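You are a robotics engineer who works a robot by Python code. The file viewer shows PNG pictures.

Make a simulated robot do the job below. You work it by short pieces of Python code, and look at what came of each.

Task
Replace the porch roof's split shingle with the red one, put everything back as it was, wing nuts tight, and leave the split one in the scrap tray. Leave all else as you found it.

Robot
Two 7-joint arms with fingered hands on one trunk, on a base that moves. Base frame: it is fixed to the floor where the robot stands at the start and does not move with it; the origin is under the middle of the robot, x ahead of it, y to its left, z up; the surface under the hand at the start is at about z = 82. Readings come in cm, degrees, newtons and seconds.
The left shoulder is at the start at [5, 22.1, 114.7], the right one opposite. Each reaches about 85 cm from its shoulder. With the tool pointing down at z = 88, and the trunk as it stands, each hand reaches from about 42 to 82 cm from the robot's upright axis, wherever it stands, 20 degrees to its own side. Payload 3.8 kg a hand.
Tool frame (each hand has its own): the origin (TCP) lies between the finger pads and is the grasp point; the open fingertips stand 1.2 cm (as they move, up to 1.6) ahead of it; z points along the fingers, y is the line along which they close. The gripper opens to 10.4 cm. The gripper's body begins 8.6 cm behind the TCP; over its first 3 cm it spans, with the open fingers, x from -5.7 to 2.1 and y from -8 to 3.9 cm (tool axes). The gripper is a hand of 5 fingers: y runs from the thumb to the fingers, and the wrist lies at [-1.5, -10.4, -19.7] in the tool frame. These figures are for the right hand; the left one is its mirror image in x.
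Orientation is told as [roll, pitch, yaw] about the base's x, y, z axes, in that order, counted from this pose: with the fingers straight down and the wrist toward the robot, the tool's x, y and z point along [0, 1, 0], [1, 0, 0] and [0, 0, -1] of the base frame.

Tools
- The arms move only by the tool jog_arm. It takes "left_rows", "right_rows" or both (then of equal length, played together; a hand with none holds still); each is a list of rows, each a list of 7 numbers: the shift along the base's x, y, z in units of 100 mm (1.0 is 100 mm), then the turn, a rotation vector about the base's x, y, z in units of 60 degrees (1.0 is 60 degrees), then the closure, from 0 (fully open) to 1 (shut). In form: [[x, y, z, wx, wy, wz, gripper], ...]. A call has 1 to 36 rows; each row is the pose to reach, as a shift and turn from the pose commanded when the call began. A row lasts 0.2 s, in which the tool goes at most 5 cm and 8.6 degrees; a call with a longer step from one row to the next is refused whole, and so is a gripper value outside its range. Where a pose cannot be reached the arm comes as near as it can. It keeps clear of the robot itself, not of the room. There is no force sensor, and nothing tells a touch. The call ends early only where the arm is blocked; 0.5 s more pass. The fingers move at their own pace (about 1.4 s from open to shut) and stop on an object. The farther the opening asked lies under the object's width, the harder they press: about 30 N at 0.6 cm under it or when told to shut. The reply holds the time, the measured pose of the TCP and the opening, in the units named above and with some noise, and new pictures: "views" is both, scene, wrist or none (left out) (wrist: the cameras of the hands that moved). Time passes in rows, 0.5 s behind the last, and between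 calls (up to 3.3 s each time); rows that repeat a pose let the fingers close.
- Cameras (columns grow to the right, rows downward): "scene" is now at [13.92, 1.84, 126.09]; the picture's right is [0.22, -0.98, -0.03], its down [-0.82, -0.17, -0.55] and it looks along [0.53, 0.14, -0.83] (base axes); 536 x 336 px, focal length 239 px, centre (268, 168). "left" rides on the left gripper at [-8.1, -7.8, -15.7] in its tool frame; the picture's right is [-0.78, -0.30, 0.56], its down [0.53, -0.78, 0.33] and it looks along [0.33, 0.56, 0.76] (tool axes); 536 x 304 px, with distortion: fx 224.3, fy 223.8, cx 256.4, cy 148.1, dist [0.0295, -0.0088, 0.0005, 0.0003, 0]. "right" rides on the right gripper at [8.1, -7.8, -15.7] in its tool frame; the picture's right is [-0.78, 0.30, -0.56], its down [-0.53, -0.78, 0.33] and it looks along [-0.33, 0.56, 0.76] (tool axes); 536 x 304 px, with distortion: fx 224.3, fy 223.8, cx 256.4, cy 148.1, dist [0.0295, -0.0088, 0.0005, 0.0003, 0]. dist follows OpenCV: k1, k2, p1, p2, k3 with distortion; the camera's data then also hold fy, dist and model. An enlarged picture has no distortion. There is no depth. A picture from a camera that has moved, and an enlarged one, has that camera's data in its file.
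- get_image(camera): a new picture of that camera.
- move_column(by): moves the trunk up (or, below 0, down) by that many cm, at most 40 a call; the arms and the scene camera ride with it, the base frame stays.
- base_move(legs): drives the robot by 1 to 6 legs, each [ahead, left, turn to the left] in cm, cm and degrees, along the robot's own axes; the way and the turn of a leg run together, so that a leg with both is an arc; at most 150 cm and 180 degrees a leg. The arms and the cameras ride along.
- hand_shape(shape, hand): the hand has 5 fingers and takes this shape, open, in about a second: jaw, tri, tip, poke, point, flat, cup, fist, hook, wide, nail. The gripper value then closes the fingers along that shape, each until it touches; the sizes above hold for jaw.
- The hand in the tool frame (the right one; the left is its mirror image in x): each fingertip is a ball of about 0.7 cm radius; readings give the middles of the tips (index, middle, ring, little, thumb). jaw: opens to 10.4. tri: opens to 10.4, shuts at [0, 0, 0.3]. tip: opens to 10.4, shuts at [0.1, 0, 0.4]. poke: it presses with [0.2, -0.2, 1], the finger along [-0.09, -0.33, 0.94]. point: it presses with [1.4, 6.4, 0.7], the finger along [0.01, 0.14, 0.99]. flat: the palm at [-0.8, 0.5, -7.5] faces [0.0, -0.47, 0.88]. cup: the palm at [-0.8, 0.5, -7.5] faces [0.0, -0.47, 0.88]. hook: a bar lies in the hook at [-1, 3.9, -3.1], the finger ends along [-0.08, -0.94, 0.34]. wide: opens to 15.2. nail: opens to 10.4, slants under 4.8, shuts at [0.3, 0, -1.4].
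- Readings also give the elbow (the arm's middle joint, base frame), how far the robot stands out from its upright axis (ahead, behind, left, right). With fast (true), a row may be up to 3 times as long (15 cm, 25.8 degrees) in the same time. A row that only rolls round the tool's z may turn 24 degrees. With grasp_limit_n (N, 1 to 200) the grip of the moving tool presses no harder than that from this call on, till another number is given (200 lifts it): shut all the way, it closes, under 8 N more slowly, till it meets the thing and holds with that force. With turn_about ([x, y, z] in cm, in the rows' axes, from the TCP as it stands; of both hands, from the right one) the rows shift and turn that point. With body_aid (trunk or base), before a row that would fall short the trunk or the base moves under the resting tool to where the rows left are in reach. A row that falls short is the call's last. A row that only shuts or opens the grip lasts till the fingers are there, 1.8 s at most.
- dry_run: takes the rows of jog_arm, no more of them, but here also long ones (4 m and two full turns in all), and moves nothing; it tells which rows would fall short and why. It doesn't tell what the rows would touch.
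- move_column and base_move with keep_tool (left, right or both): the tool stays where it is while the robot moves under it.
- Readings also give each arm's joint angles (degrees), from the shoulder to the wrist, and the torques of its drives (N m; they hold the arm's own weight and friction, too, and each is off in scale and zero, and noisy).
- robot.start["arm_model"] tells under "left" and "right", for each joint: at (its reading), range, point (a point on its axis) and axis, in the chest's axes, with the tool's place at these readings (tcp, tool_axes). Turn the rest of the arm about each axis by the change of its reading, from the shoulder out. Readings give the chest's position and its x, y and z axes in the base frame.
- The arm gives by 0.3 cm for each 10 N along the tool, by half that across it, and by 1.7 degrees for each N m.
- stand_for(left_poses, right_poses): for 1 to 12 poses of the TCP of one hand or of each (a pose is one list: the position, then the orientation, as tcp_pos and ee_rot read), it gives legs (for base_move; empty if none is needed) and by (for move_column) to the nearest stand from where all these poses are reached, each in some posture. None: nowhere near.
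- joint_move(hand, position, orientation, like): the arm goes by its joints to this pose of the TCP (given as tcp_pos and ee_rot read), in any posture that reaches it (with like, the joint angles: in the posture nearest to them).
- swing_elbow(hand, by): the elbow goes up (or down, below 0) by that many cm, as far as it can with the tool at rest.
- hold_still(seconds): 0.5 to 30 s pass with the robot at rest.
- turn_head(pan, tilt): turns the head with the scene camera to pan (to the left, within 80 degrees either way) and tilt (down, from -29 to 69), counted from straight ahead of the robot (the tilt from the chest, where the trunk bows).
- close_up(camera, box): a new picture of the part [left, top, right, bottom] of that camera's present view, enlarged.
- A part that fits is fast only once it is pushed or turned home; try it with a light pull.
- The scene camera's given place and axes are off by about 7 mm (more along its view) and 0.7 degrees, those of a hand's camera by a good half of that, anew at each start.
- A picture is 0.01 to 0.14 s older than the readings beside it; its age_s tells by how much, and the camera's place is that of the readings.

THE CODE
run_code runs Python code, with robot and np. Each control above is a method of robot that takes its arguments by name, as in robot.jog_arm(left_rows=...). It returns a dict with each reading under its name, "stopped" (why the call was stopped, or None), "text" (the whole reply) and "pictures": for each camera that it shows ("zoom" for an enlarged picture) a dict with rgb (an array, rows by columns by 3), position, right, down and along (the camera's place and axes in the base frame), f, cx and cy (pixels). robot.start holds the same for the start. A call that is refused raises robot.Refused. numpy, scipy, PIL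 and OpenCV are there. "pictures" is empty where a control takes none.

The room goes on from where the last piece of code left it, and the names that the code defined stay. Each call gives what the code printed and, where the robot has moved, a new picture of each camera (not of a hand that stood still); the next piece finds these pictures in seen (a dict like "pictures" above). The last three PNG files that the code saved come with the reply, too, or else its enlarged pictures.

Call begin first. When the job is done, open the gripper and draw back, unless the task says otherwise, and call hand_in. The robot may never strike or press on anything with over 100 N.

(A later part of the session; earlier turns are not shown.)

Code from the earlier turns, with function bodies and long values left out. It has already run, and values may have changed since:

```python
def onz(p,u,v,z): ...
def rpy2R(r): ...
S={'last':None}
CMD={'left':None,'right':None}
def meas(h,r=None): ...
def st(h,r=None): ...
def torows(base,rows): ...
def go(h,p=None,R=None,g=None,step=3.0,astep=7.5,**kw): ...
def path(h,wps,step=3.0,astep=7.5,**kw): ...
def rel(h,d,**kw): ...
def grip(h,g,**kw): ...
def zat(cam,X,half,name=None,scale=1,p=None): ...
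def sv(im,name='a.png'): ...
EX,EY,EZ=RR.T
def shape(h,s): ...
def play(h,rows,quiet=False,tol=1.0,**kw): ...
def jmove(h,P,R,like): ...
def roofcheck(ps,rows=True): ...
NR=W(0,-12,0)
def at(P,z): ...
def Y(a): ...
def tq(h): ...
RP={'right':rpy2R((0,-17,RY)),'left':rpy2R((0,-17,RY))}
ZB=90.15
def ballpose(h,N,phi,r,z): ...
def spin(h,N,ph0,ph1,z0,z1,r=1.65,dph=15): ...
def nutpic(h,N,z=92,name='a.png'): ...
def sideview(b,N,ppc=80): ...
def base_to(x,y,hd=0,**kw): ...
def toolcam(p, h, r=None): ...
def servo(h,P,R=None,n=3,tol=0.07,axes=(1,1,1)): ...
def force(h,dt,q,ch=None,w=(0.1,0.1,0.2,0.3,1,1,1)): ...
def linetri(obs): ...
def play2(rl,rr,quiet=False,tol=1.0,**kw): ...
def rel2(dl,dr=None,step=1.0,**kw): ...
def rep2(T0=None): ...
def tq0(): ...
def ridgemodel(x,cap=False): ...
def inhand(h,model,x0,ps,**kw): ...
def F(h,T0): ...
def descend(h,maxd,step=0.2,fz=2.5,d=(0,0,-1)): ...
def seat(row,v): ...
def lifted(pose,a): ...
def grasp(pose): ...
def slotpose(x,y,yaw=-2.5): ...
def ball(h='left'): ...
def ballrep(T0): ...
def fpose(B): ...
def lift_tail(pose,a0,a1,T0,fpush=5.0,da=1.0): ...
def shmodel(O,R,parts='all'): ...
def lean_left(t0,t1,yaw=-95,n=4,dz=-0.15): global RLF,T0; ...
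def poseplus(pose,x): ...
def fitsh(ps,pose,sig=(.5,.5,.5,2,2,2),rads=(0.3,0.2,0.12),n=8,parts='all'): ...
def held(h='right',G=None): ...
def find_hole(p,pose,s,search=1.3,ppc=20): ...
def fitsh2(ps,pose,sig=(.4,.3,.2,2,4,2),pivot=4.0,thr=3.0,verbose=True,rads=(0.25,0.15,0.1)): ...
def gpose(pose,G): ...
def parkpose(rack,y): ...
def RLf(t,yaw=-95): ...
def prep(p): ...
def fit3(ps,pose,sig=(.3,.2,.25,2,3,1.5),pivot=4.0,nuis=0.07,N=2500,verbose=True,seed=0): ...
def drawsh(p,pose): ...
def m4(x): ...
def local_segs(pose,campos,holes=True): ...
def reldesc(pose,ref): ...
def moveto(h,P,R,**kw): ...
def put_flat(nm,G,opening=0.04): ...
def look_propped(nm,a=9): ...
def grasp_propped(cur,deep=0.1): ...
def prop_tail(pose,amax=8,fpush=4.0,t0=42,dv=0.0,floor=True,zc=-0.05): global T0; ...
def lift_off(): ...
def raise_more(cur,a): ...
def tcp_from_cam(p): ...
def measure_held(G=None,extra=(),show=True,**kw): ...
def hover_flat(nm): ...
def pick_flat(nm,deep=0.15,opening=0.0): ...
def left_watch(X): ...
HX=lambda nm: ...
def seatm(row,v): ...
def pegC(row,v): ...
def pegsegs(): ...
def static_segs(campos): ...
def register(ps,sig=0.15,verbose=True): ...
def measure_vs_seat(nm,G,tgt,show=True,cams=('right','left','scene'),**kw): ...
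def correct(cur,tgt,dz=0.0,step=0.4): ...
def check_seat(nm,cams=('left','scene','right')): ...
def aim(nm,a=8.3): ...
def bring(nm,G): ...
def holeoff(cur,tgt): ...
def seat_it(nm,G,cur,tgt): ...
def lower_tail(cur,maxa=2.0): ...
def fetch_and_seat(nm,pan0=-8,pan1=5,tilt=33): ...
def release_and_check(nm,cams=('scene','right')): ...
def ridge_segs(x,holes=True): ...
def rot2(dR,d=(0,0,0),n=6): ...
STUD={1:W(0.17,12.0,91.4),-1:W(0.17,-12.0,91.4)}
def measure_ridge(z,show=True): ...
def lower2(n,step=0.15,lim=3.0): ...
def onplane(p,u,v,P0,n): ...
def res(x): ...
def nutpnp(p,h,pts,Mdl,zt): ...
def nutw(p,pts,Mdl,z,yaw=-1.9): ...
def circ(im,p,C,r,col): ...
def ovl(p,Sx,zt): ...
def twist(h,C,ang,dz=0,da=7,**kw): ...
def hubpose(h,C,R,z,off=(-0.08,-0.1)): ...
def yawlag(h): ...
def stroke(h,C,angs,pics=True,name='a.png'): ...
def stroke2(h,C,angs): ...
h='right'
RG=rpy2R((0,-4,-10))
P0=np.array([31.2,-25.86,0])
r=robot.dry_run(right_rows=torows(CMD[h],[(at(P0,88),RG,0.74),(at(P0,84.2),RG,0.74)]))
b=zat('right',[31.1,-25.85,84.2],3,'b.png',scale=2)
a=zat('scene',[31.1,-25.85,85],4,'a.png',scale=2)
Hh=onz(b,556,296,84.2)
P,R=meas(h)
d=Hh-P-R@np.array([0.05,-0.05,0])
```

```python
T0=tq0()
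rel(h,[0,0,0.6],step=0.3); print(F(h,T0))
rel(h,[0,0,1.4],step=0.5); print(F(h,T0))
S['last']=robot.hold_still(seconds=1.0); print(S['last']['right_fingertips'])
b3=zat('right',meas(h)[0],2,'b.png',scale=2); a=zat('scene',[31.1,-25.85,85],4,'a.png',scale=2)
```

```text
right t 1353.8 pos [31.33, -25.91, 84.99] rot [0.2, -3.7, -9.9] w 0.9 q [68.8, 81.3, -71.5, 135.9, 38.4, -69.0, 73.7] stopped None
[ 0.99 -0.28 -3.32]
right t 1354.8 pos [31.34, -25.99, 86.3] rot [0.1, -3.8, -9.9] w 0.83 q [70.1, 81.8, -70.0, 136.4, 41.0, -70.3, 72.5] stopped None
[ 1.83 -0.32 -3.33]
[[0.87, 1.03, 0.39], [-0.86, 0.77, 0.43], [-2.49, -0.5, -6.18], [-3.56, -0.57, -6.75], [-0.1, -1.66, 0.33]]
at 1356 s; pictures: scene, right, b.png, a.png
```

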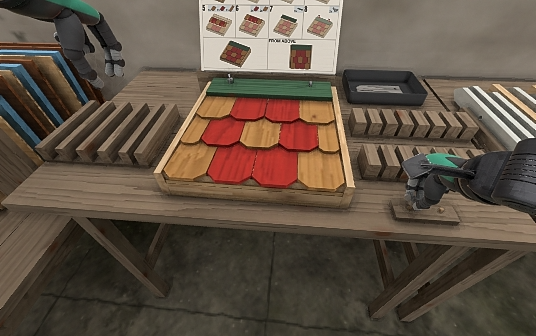

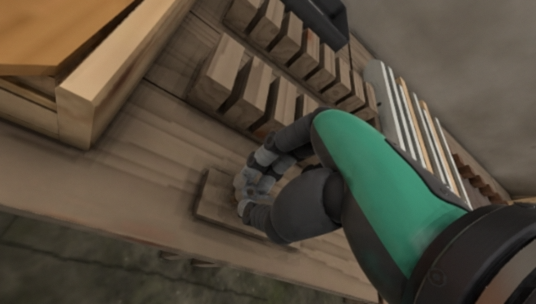

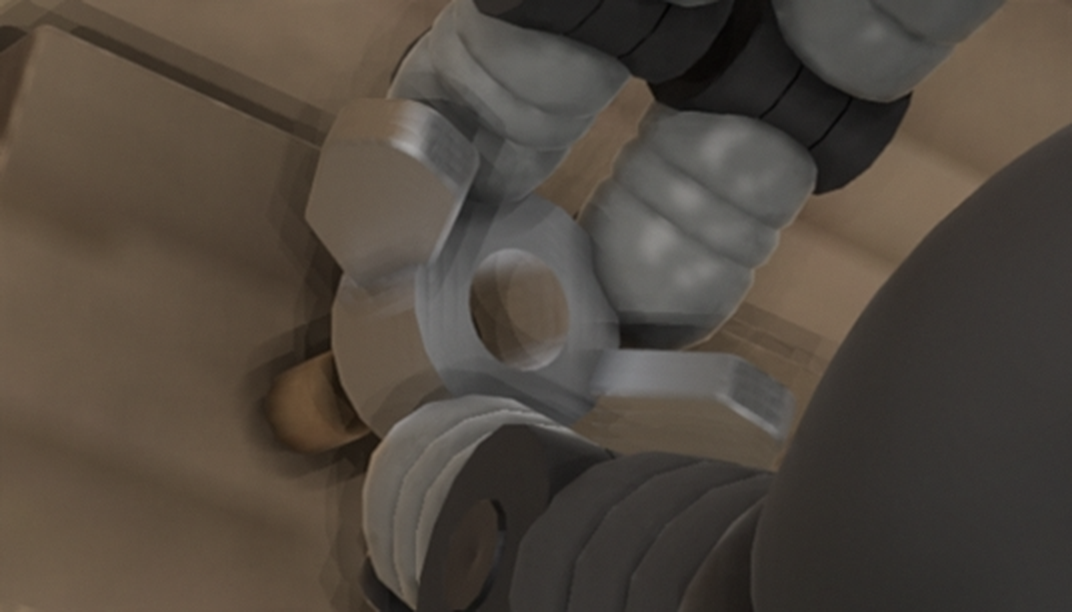

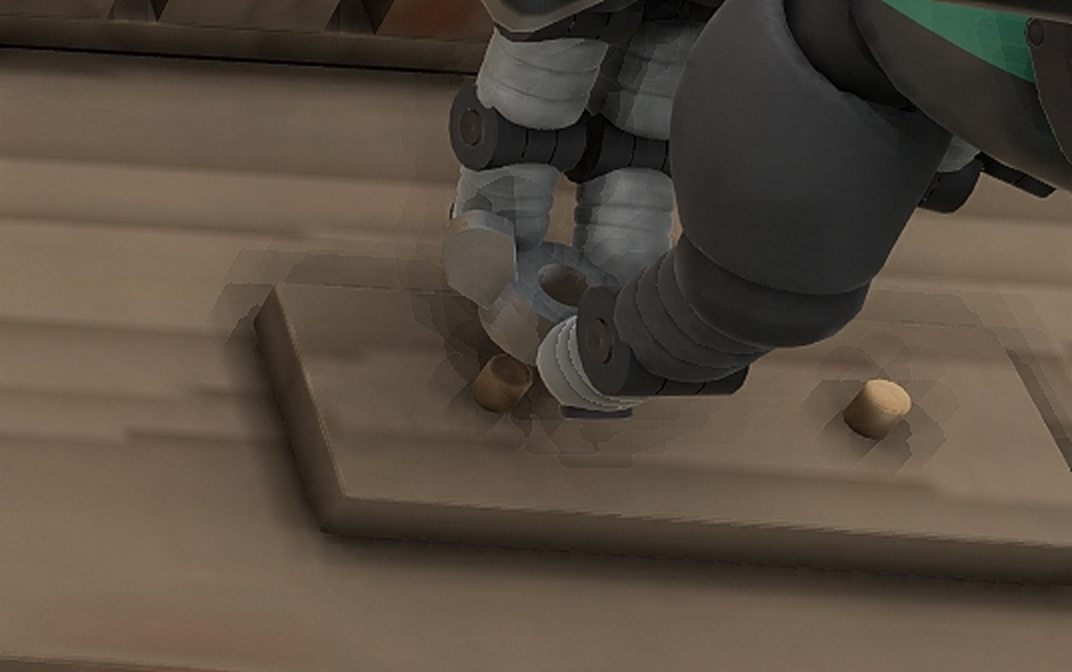

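```python
HT=onz(toolcam(b3,h),520,309,0.08); print(HT)
P=CMD[h][0]
path(h,[(at(P,92),None,None),(np.array([33,-24,104]),rpy2R((0,-4,5)),None)],step=1.5)
r=base_to(5,0)
RG=rpy2R((0,-4,35))
Pt=at(STUD[-1],0)-RG@np.array([HT[0],HT[1],0])
path(h,[(at(Pt,100),RG,None),(at(Pt,95),None,None)],step=1.5,astep=5)
b=zat('right',at(STUD[-1],92.5),3,'b.png',scale=2); a=zat('scene',at(STUD[-1],92.5),3,'a.png',scale=2)
```

```text
[ 0.05 -0.05  0.08]
right t 1358.9 pos [33.07, -23.98, 103.82] rot [-0.1, -3.9, 5.0] w 1.01 q [88.4, 75.7, -54.6, 128.2, 72.9, -82.0, 45.5] stopped None
base [5.21, 0.52, 0.3] None 
right t 1366.2 pos [69.47, -8.34, 94.97] rot [-0.2, -4.2, 34.8] w 0.79 q [85.0, 35.3, -63.8, 85.3, 68.1, -65.1, 10.8] stopped None
at 1366 s; pictures: scene, right, left, b.png, a.png
```

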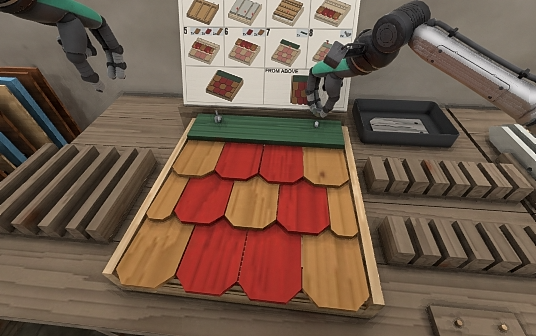

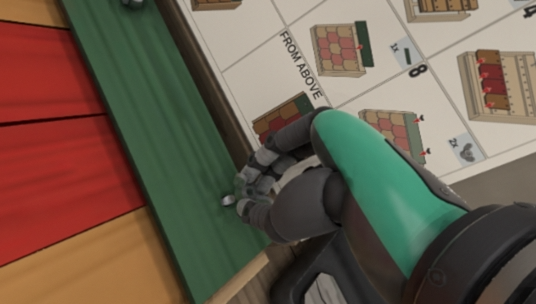

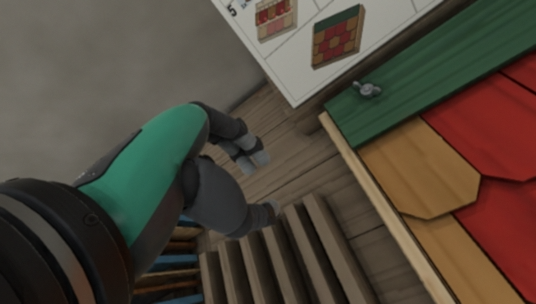

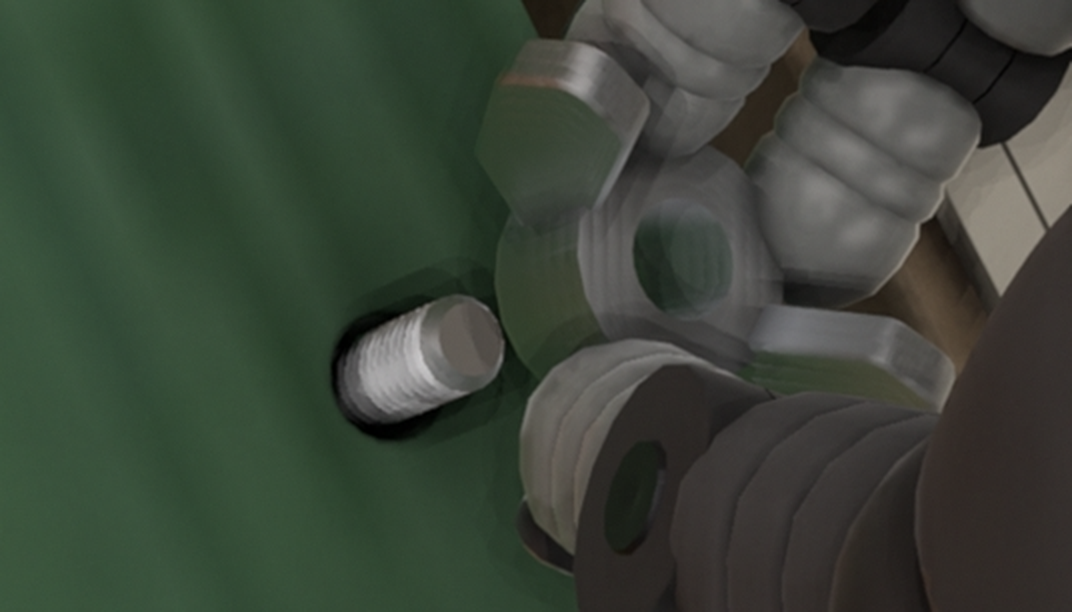

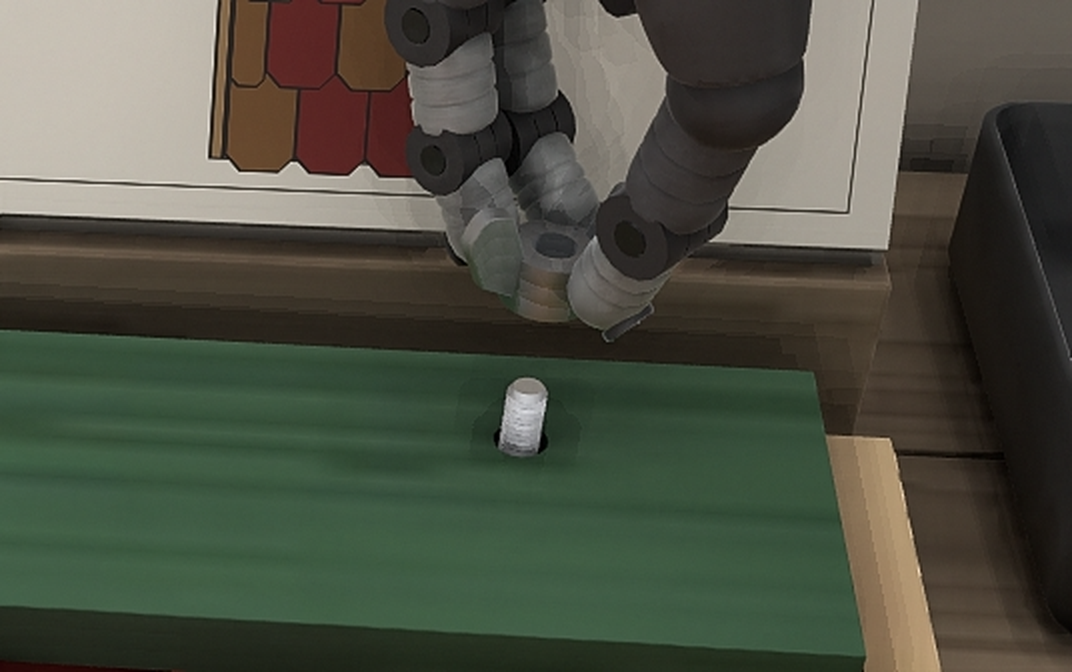

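```python
Sb=onz(b,470,338,91.42); Sa=onz(a,527,387,91.42)
for zt in (94.7,94.8,94.9,95.0):
    print(zt,Sb-onz(b,683,257,zt),Sa-onz(a,555,245,zt))
print(Sb,Sa,CMD[h][0])
```

```text
94.7 [ 0.24  0.04 -3.28] [ 0.12  0.07 -3.28]
94.8 [ 0.31  0.02 -3.38] [ 0.28  0.04 -3.38]
94.9 [ 0.39  0.01 -3.48] [ 0.45  0.01 -3.48]
95.0 [ 0.47  0.   -3.58] [ 0.61 -0.02 -3.58]
[69.63 -8.21 91.42] [69.51 -8.17 91.42] [69.66 -8.21 95.  ]
at 1366 s; pictures: none, as the robot has not moved
```

```python
rel(h,[0.33,0.02,-1.8],step=0.6)
b=zat('right',at(STUD[-1],92),3,'b.png',scale=2); a=zat('scene',at(STUD[-1],92),3,'a.png',scale=2)
```

```text
right t 1367.3 pos [69.84, -8.19, 93.16] rot [-0.2, -4.2, 34.8] w 0.79 q [83.4, 35.0, -64.2, 84.5, 67.1, -63.3, 10.3] stopped None
at 1367 s; pictures: scene, right, b.png, a.png
```

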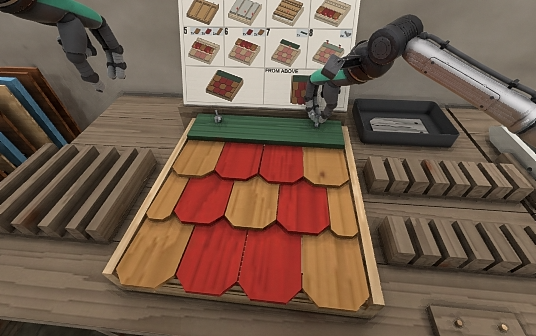

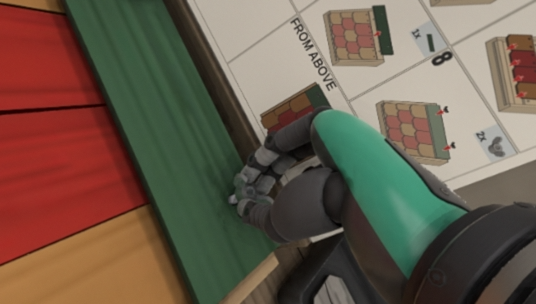

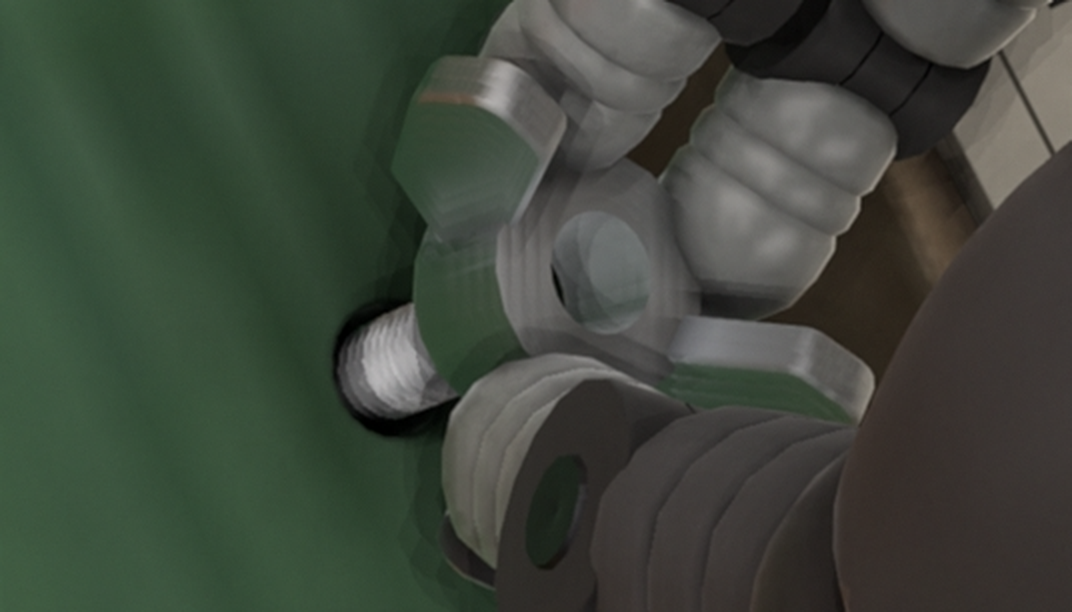

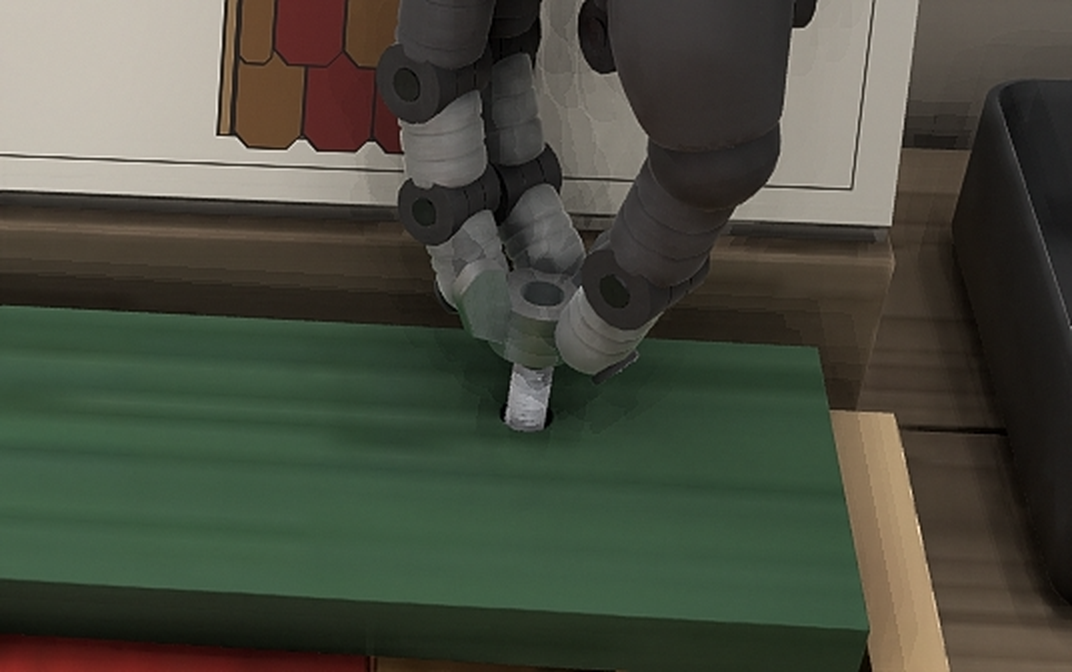

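```python
Sb=onz(b,381,369,90.15); print(Sb,Sa, onz(a,527,414,90.15))
for zt in (92.9,93.0,93.1,93.2):
    print(zt,Sb-onz(b,601,272,zt),Sa-onz(a,543,293,zt))
sv(ovl(a,Sa,93.04)[170:520,380:700].repeat(2,0).repeat(2,1),'a.png'); sv(ovl(b,Sb,93.04),'b.png')
```

```text
[69.37 -8.13 90.15] [69.51 -8.17 91.42] [69.57 -8.23 90.15]
92.9 [-0.22  0.01 -2.75] [-0.21  0.02 -1.48]
93.0 [-0.15 -0.   -2.85] [-0.05 -0.01 -1.58]
93.1 [-0.07 -0.01 -2.95] [ 0.1  -0.04 -1.68]
93.2 [ 0.01 -0.03 -3.05] [ 0.26 -0.06 -1.78]
at 1367 s; pictures: a.png, b.png
```

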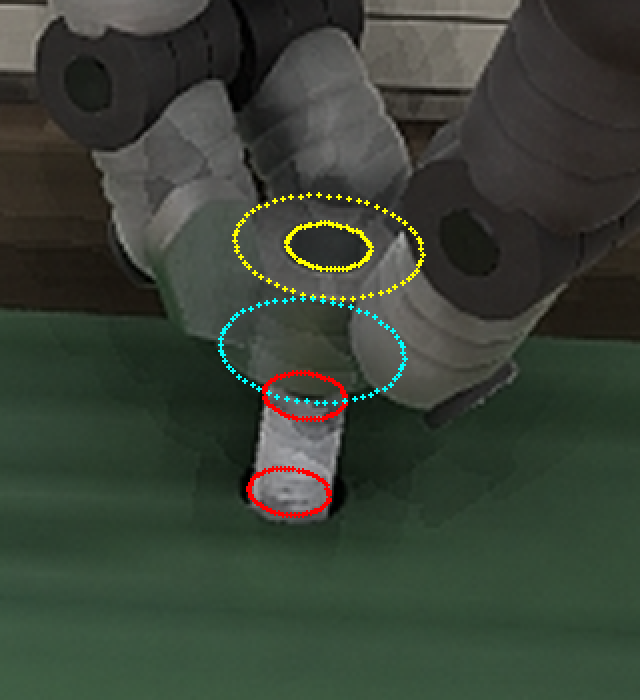

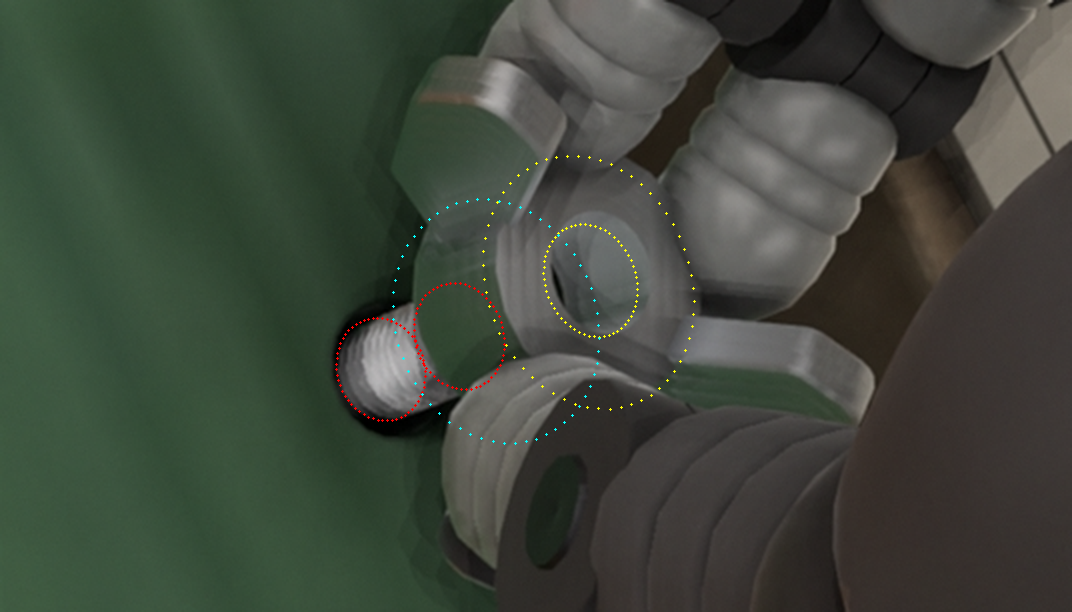

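```python
rel(h,[-0.07,0,-0.25])
descend(h,0.6,step=0.15,fz=3.5)
b=zat('right',at(STUD[-1],92),3,'b.png',scale=2); a=zat('scene',at(STUD[-1],92),3,'a.png',scale=2); print(CMD[h][0],S['last']['right_fingertips'])
```

```text
right t 1367.9 pos [69.68, -8.26, 92.87] rot [-0.2, -4.3, 34.8] w 0.79 q [83.8, 35.6, -65.6, 84.7, 67.7, -62.2, 10.6] stopped None
descend [(92.78, 0.7), (92.62, 0.4), (92.4, 0.6), (92.39, 1.2)]
[69.92 -8.19 92.35] [[0.95, 0.98, 0.45], [-0.86, 0.77, 0.43], [-2.52, -0.41, -6.4], [-3.69, -0.64, -7.02], [-0.02, -1.61, 0.24]]
at 1370 s; pictures: scene, right, b.png, a.png
```

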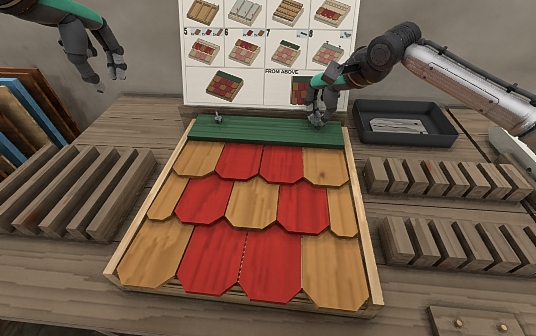

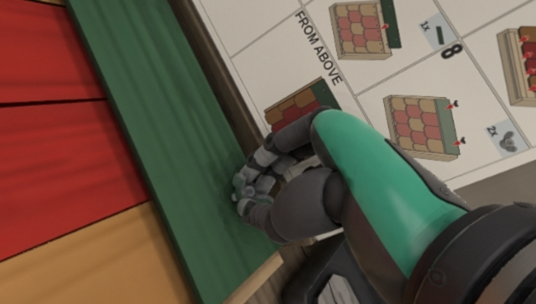

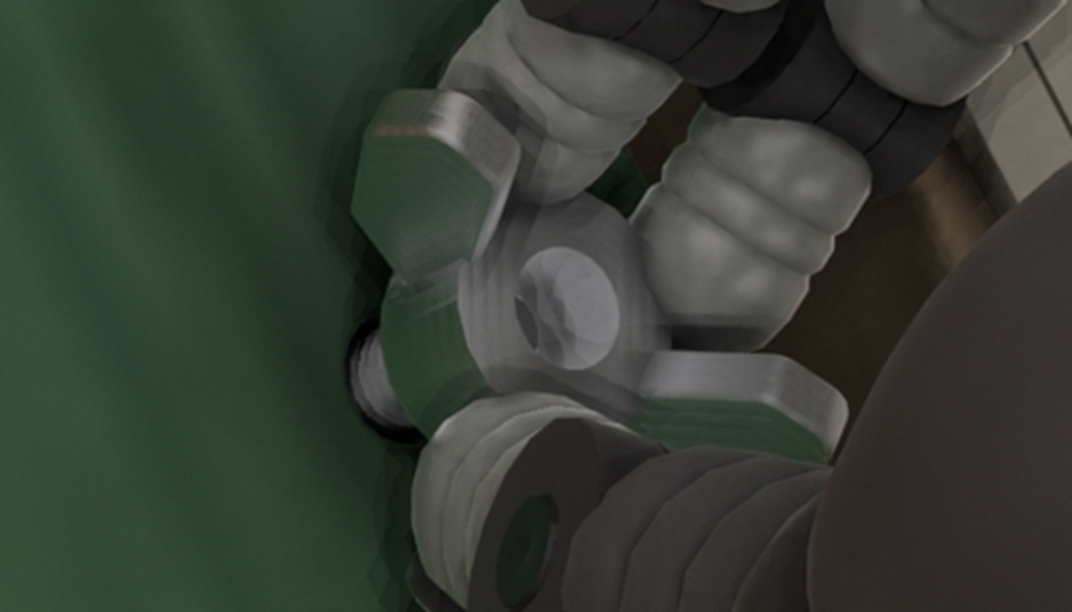

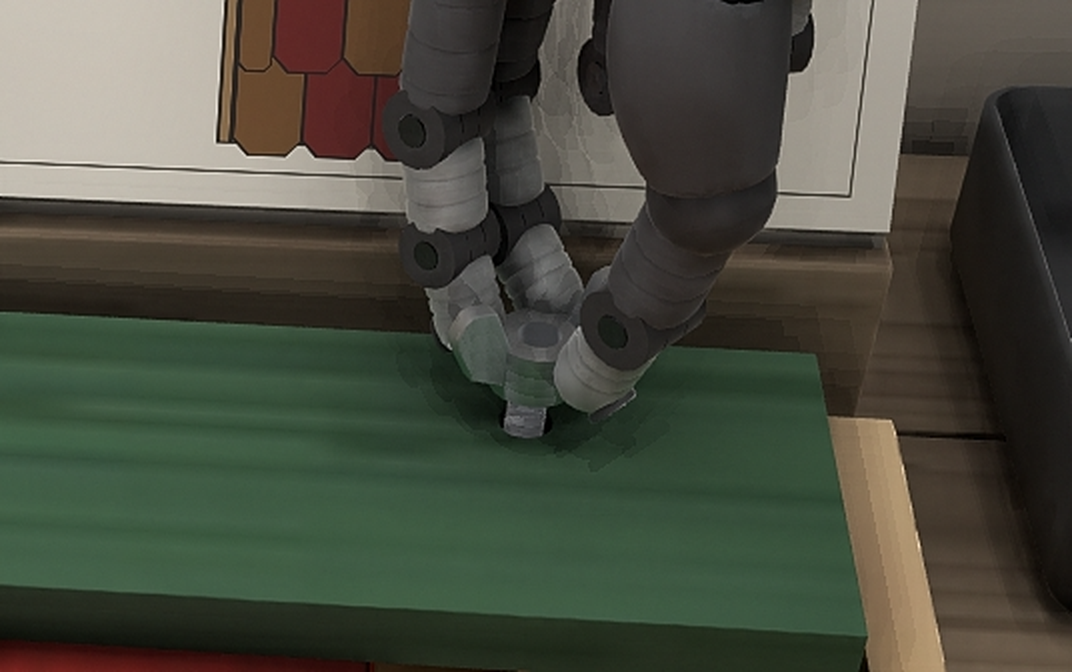

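```python
descend(h,0.8,step=0.1,fz=2.5)
b=zat('right',at(STUD[-1],92),3,'b.png',scale=2); a=zat('scene',at(STUD[-1],92),3); sv(sideview(a,STUD[-1],100),'c.png'); print(CMD[h][0],S['last']['right_fingertips'])
```

```text
descend [(92.28, -1.4), (92.24, -0.5), (92.06, -0.0), (91.91, 0.0), (91.88, 0.6), (91.93, 0.9), (91.88, 2.4), (91.88, 3.4)]
[69.92 -8.19 91.55] [[0.87, 1.0, 0.47], [-0.86, 0.77, 0.43], [-2.48, -0.53, -6.48], [-3.71, -0.53, -6.88], [-0.08, -1.55, 0.33]]
at 1374 s; pictures: scene, right, b.png, c.png
```

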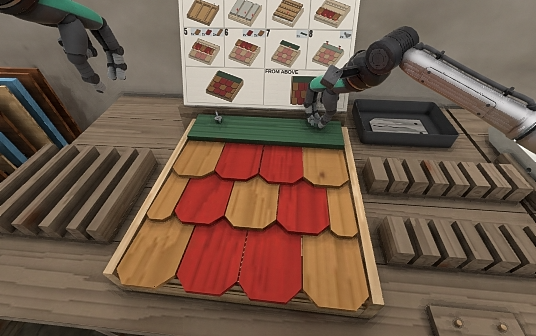

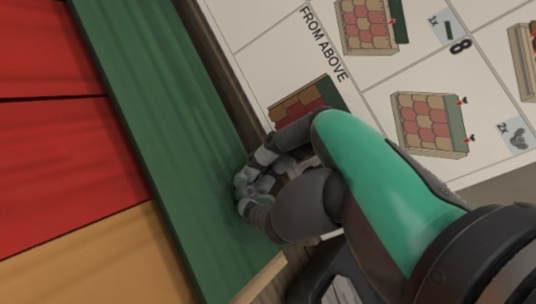

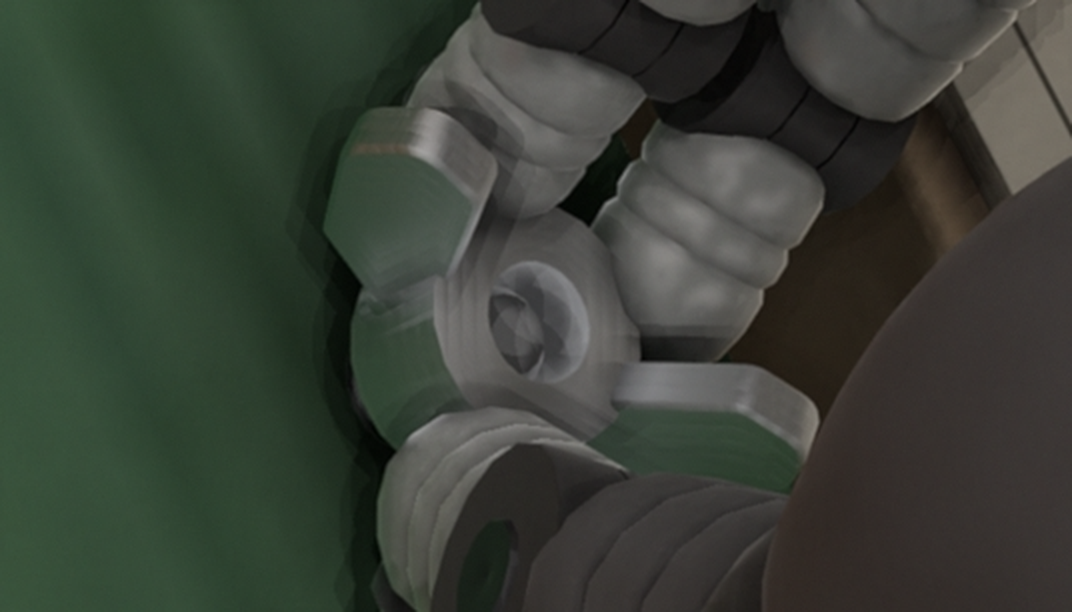

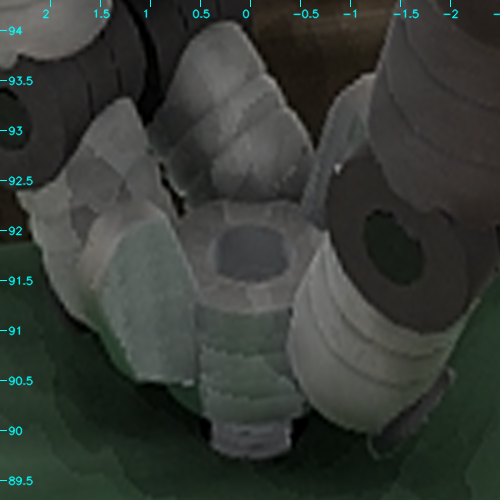

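```python
CR=CMD[h][0]+CMD[h][1]@np.array([0.05,-0.05,0]); print(CR)
rel(h,[0,0,0.12],quiet=True)
twist(h,CR,40); tq(h)
rel(h,[0,0,-0.1],quiet=True)
twist(h,CR,-50); tq(h)
twist(h,CR,-50,dz=-0.03); tq(h)
b=zat('right',at(STUD[-1],92),3,'b.png')
grip(h,0.7)
rel(h,[0,0,4],step=1)
n,s=nutpic(h,STUD[-1]); sv(sideview(s,STUD[-1],70),'c.png')
```

```text
[69.85 -8.17 91.55]
right t 1375.7 pos [69.88, -8.16, 91.68] rot [0.0, -4.2, 74.6] w 0.83 q [83.9, 25.3, -58.3, 59.1, 94.6, -74.1, -48.8] stopped None
   tq [19.54, -0.95, 3.91, 2.68, 0.85, -0.8, 0.1] tips [[0.9, 1.27, 0.5], [-0.92, 0.45, 0.48], [-2.48, -0.53, -6.48], [-3.69, -0.53, -7.0], [-0.02, -1.52, 0.37]]
right t 1378.2 pos [69.76, -8.28, 91.66] rot [0.1, -4.2, 24.8] w 0.86 q [84.1, 35.8, -68.7, 87.6, 59.2, -62.9, 25.9] stopped None
   tq [20.22, -1.4, 5.14, 1.62, -0.13, 0.88, 0.19] tips [[0.93, 0.82, 0.32], [-0.92, 0.82, 0.35], [-2.48, -0.53, -6.48], [-3.69, -0.53, -7.0], [-0.16, -1.61, 0.34]]
right t 1380.2 pos [69.53, -8.36, 91.61] rot [0.1, -3.9, -25.0] w 0.85 q [86.2, 22.7, -72.1, 84.0, 34.9, -93.3, 77.8] stopped None
   tq [20.21, -2.38, 5.01, 1.47, -0.48, 0.7, 0.23] tips [[0.93, 0.82, 0.32], [-0.92, 0.82, 0.35], [-2.48, -0.53, -6.48], [-3.69, -0.53, -7.0], [-0.1, -1.62, 0.31]]
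right t 1381.9 pos [69.66, -8.28, 91.52] rot [0.0, -3.9, -25.0] w 3.32 q [86.2, 22.6, -72.1, 83.8, 34.9, -93.3, 77.8] stopped None
right t 1383.1 pos [69.81, -8.27, 95.51] rot [0.0, -3.9, -25.1] w 3.17 q [90.6, 22.1, -71.1, 83.2, 37.9, -96.1, 76.0] stopped None
at 1383 s; pictures: scene, right, b.png, a.png, c.png
```

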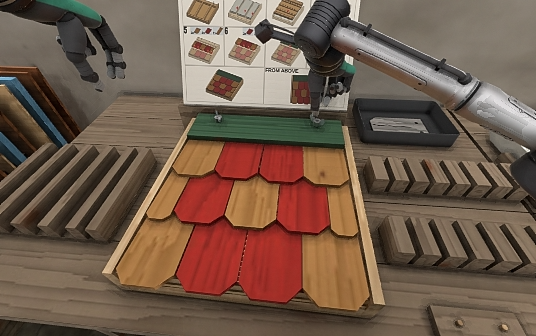

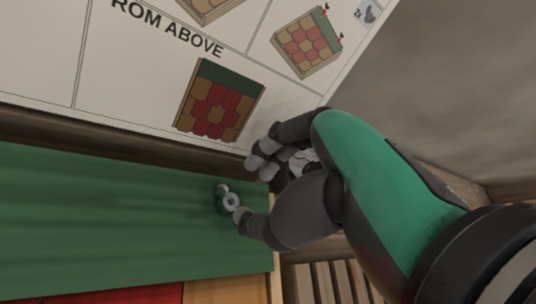

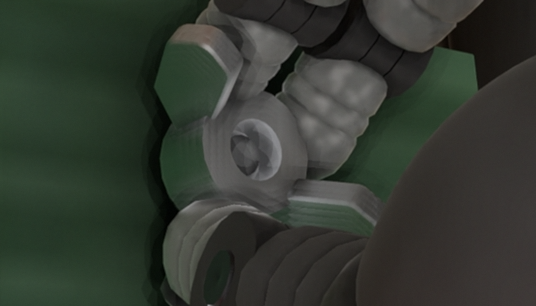

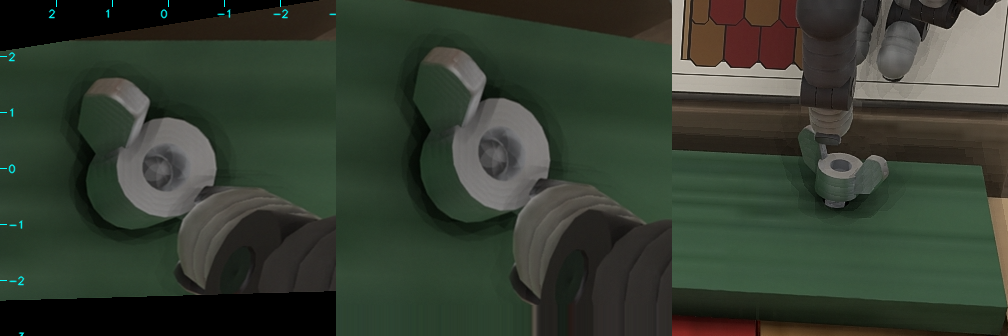

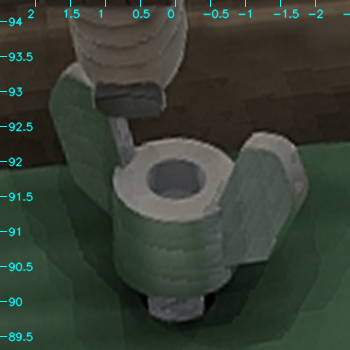

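```python
NRr=NR+0.1*EX
go(h,at(NRr,98),step=1.5,quiet=True)
go(h,at(NRr,98),RP[h],quiet=True)
shape(h,'poke')
spin(h,NRr,145,85-720,ZB+2.25,ZB+2.0,r=1.65,dph=15)
n,s=nutpic(h,STUD[-1],z=91.5); sv(sideview(s,STUD[-1],70),'c.png')
```

```text
right t 1399.8 pos [69.47, -6.83, 92.45] rot [0.0, -17.0, -3.6] w 0.0 q [83.7, 32.4, -74.8, 98.7, 26.9, -76.8, 69.7] stopped None
   tq [20.07, 0.56, 5.76, 0.19, -1.09, 0.28, 0.08] tips [[0.29, -0.37, 0.25], [-0.89, -0.39, -4.75], [-2.52, -0.67, -5.54], [-3.6, -1.0, -6.22], [0.52, -0.46, -4.08]]
at 1402 s; pictures: scene, right, a.png, c.png
```

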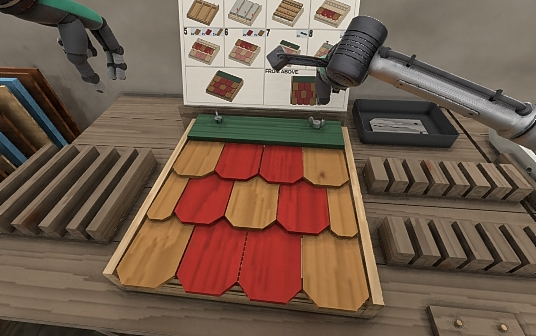

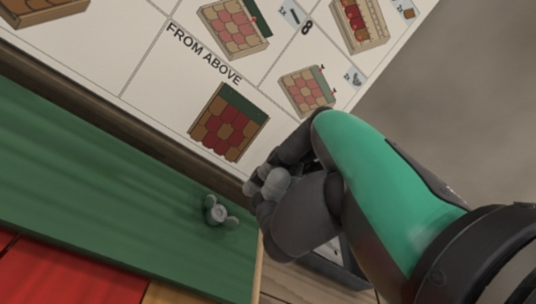

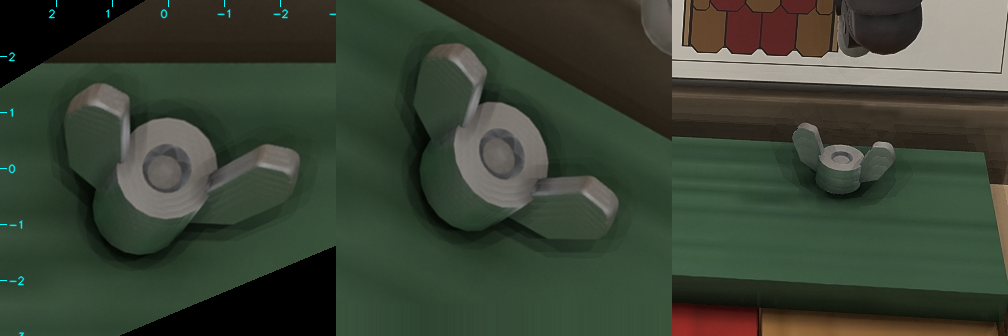

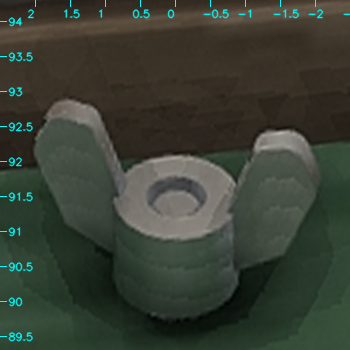

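```python
spin(h,NRr,150,90-540-75,ZB+2.02,ZB+1.87,r=1.65,dph=15)
n,s=nutpic(h,STUD[-1],z=91.4); sv(sideview(s,STUD[-1],70),'c.png')
```

```text
right t 1413.1 pos [67.66, -8.72, 92.1] rot [-0.1, -16.9, -3.8] w 0.0 q [82.8, 37.6, -74.6, 105.0, 27.3, -77.7, 70.6] stopped None
   tq [19.13, -1.34, 5.66, 1.64, -0.55, 0.8, 0.05] tips [[0.3, -0.22, 0.25], [-0.89, -0.39, -4.75], [-2.52, -0.67, -5.54], [-3.6, -1.0, -6.22], [0.6, -0.32, -4.09]]
at 1415 s; pictures: scene, a.png, c.png
```

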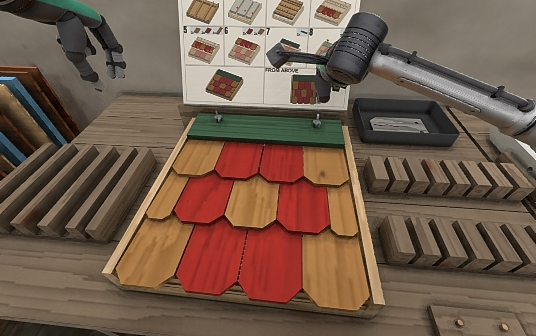

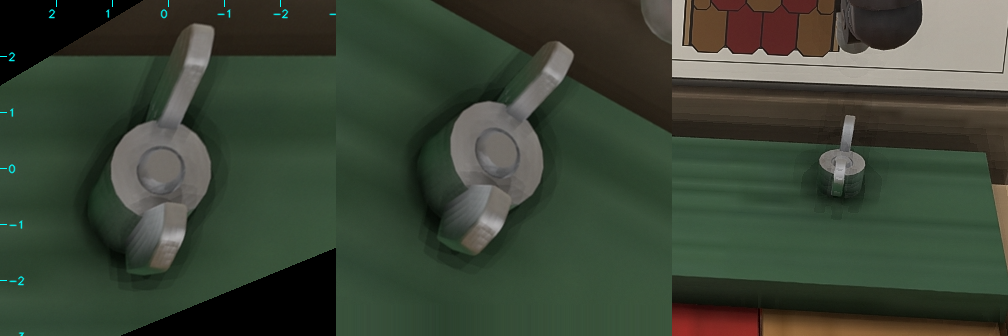

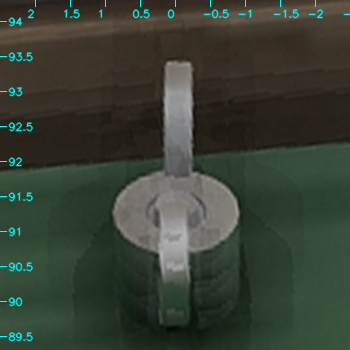

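```python
CR=np.array([69.72,-8.2,0]); OFFR=(0.12,-0.1)
go(h,at(NRr,98),Y(20),quiet=True)
shape(h,'tri')
go(h,hubpose(h,CR,Y(72),95,OFFR),Y(72),0.7)
go(h,hubpose(h,CR,Y(72),92.5,OFFR),step=1)
n,s=nutpic(h,STUD[-1],z=91.3)
```

```text
right t 1419.4 pos [69.68, -8.14, 94.94] rot [0.1, -0.4, 72.3] w 3.15 q [88.6, 24.3, -59.5, 59.3, 92.2, -77.9, -42.6] stopped None
right t 1420.5 pos [69.76, -8.17, 92.47] rot [0.1, -0.1, 72.1] w 3.22 q [86.1, 24.5, -59.6, 59.6, 91.3, -76.0, -43.5] stopped None
at 1421 s; pictures: scene, right, a.png
```

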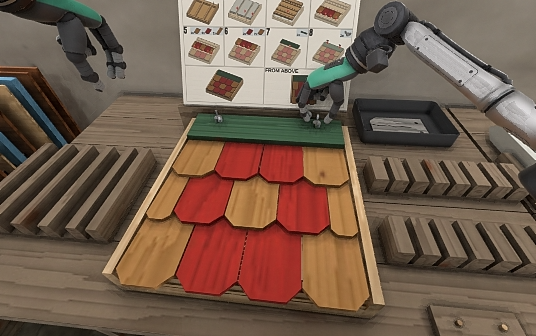

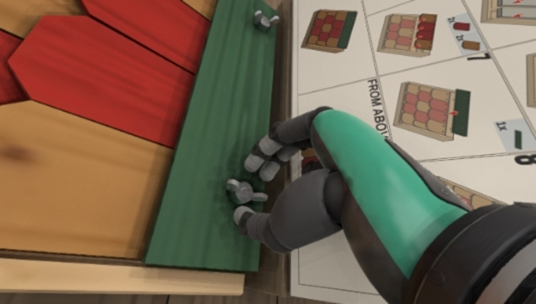

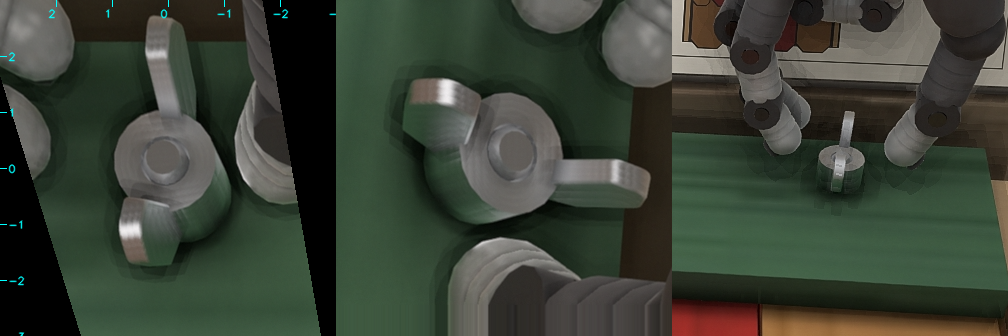

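```python
go(h,hubpose(h,CR,Y(72),91.35,OFFR),step=0.6)
grip(h,1.0,grasp_limit_n=30)
stroke2(h,CR,[0,-15,-15,-15])
```

```text
right t 1421.3 pos [69.83, -8.14, 91.4] rot [0.1, -0.2, 72.1] w 3.22 q [84.9, 24.6, -59.7, 59.8, 90.9, -75.0, -44.0] stopped None
right t 1423.0 pos [69.81, -8.26, 91.3] rot [0.1, -0.1, 72.1] w 0.88 q [84.9, 24.6, -59.7, 59.8, 90.9, -75.1, -44.0] stopped None
yaw 72.0 lag [0.1 0.1 0.1] dp [-0.06 -0.12 -0.05] tq [0.55, 0.7, 0.06] tips [[0.89, 0.97, 0.37], [-1.01, 0.69, 0.36], [-0.12, -1.44, 0.27]]
yaw 57.0 lag [ 0.1  0.  -0.3] dp [-0.12 -0.32 -0.08] tq [0.53, 1.74, 0.21] tips [[0.71, 1.17, 0.37], [-1.0, 0.22, 0.24], [0.37, -1.15, 0.14]]
yaw 42.0 lag [-0.1 -0.3 -0.1] dp [-0.06 -0.22  0.09] tq [0.11, 1.79, 0.2] tips [[1.21, 0.81, 0.24], [-0.97, 0.38, 0.17], [0.08, -1.21, 0.2]]
yaw 27.0 lag [-0.3 -0.4  0.1] dp [-0.25 -0.18  0.03] tq [-0.44, 1.91, 0.25] tips [[1.14, 0.88, 0.26], [-0.97, 0.38, 0.17], [0.08, -1.21, 0.2]]
at 1426 s; pictures: scene, right, a.png
```

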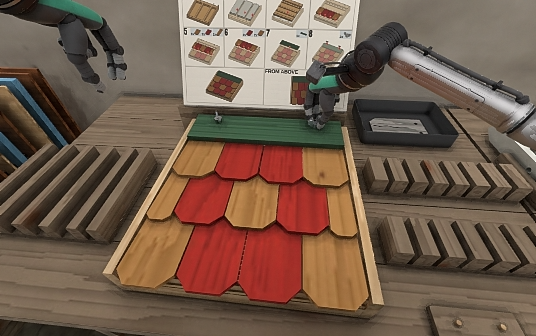

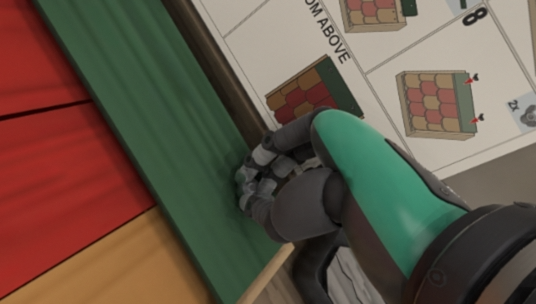

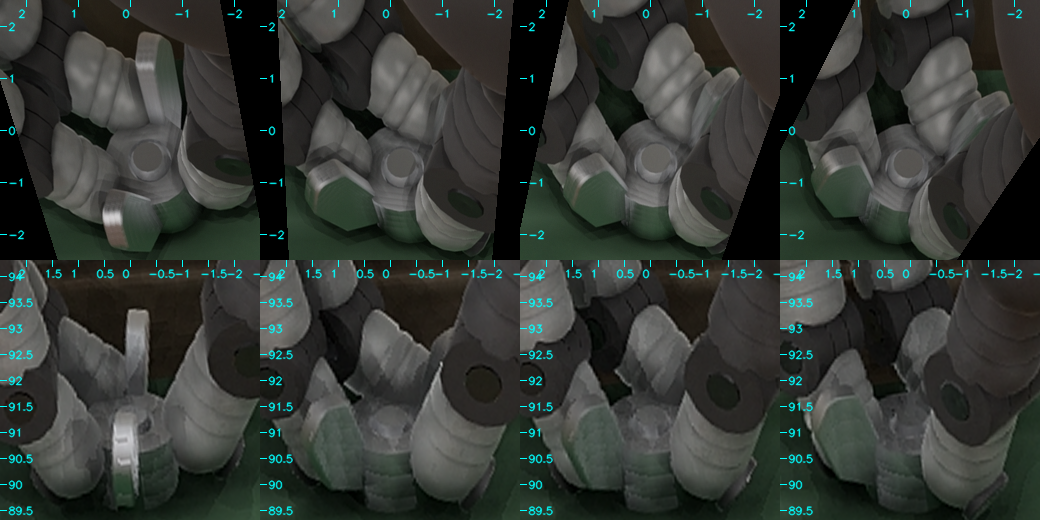

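```python
stroke2(h,CR,[-12,-12,-12,-12])
```

```text
yaw 15.0 lag [-0.2 -0.4  0.1] dp [-0.29 -0.13  0.02] tq [-0.84, 1.88, 0.33] tips [[0.98, 0.98, 0.44], [-0.99, 0.28, 0.17], [0.08, -1.21, 0.2]]
yaw 3.0 lag [-0.3 -0.3  0.1] dp [-0.45 -0.13 -0.05] tq [-1.06, 1.77, 0.45] tips [[0.98, 0.98, 0.44], [-0.94, 0.33, 0.17], [0.08, -1.21, 0.2]]
yaw -9.0 lag [-0.1 -0.1 -0. ] dp [-0.47 -0.08 -0.04] tq [-0.97, 1.67, 0.55] tips [[0.98, 0.98, 0.44], [-0.94, 0.33, 0.17], [-0.07, -1.26, 0.2]]
yaw -21.0 lag [-0.2 -0.2  0.4] dp [-0.22  0.04 -0.05] tq [-1.0, 0.34, 0.14] tips [[0.88, 0.85, 0.26], [-0.98, 0.59, 0.3], [-0.26, -1.24, 0.24]]
at 1430 s; pictures: scene, right, a.png
```

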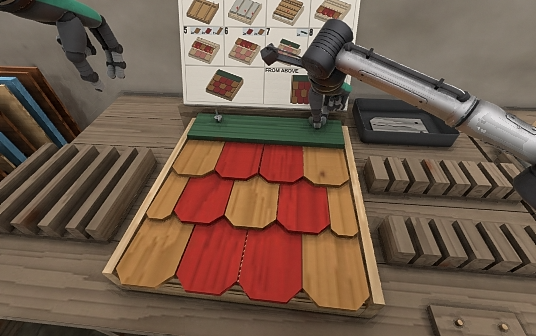

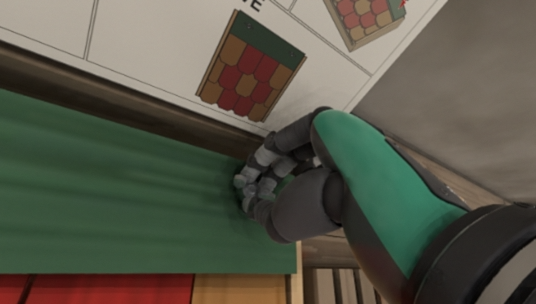

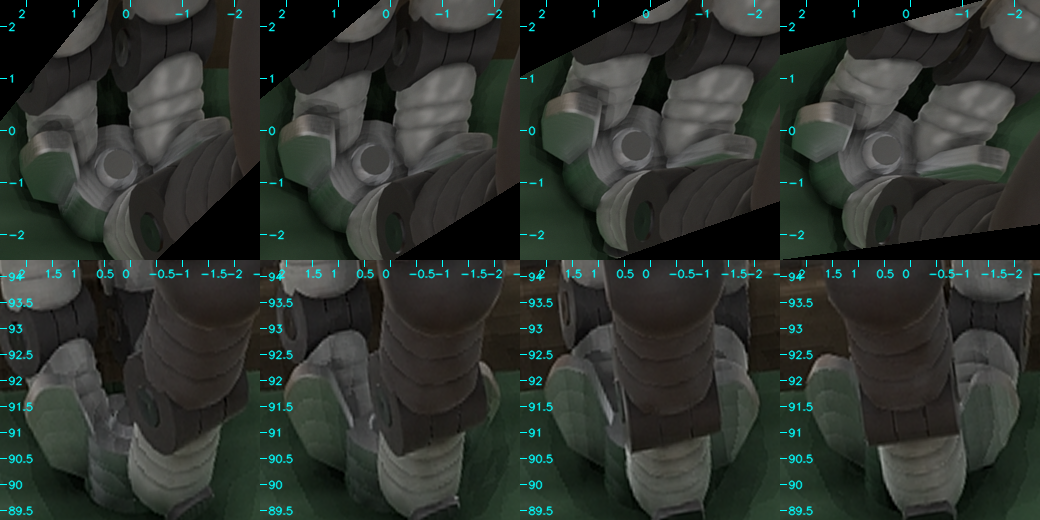

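```python
stroke2(h,CR,[-8,-8,-8]); st(h)
```

```text
yaw -29.0 lag [-0.4 -0.3  0.3] dp [-0.18 -0.06  0.  ] tq [-0.89, 1.85, 0.53] tips [[0.92, 0.79, 0.34], [-0.8, 0.61, 0.42], [-0.39, -1.21, 0.22]]
yaw -37.0 lag [-0.3 -0.2 -0. ] dp [-0.13 -0.27 -0.02] tq [-0.83, 1.51, 0.49] tips [[0.85, 0.96, 0.33], [-0.83, 0.68, 0.38], [-0.3, -1.31, 0.17]]
yaw -45.0 lag [-0.1 -0.4  0.4] dp [-0.21  0.01  0.01] tq [-1.09, 0.42, 0.4] tips [[0.92, 0.86, 0.39], [-1.02, 0.73, 0.35], [-0.3, -1.31, 0.17]]
right t 1433.0 pos [69.5, -8.35, 91.36] rot [0.2, -0.3, -44.6] w 0.42 q [88.9, 15.2, -73.2, 72.6, 37.3, -103.0, 91.5] stopped None
at 1433 s; pictures: scene, right, a.png
```

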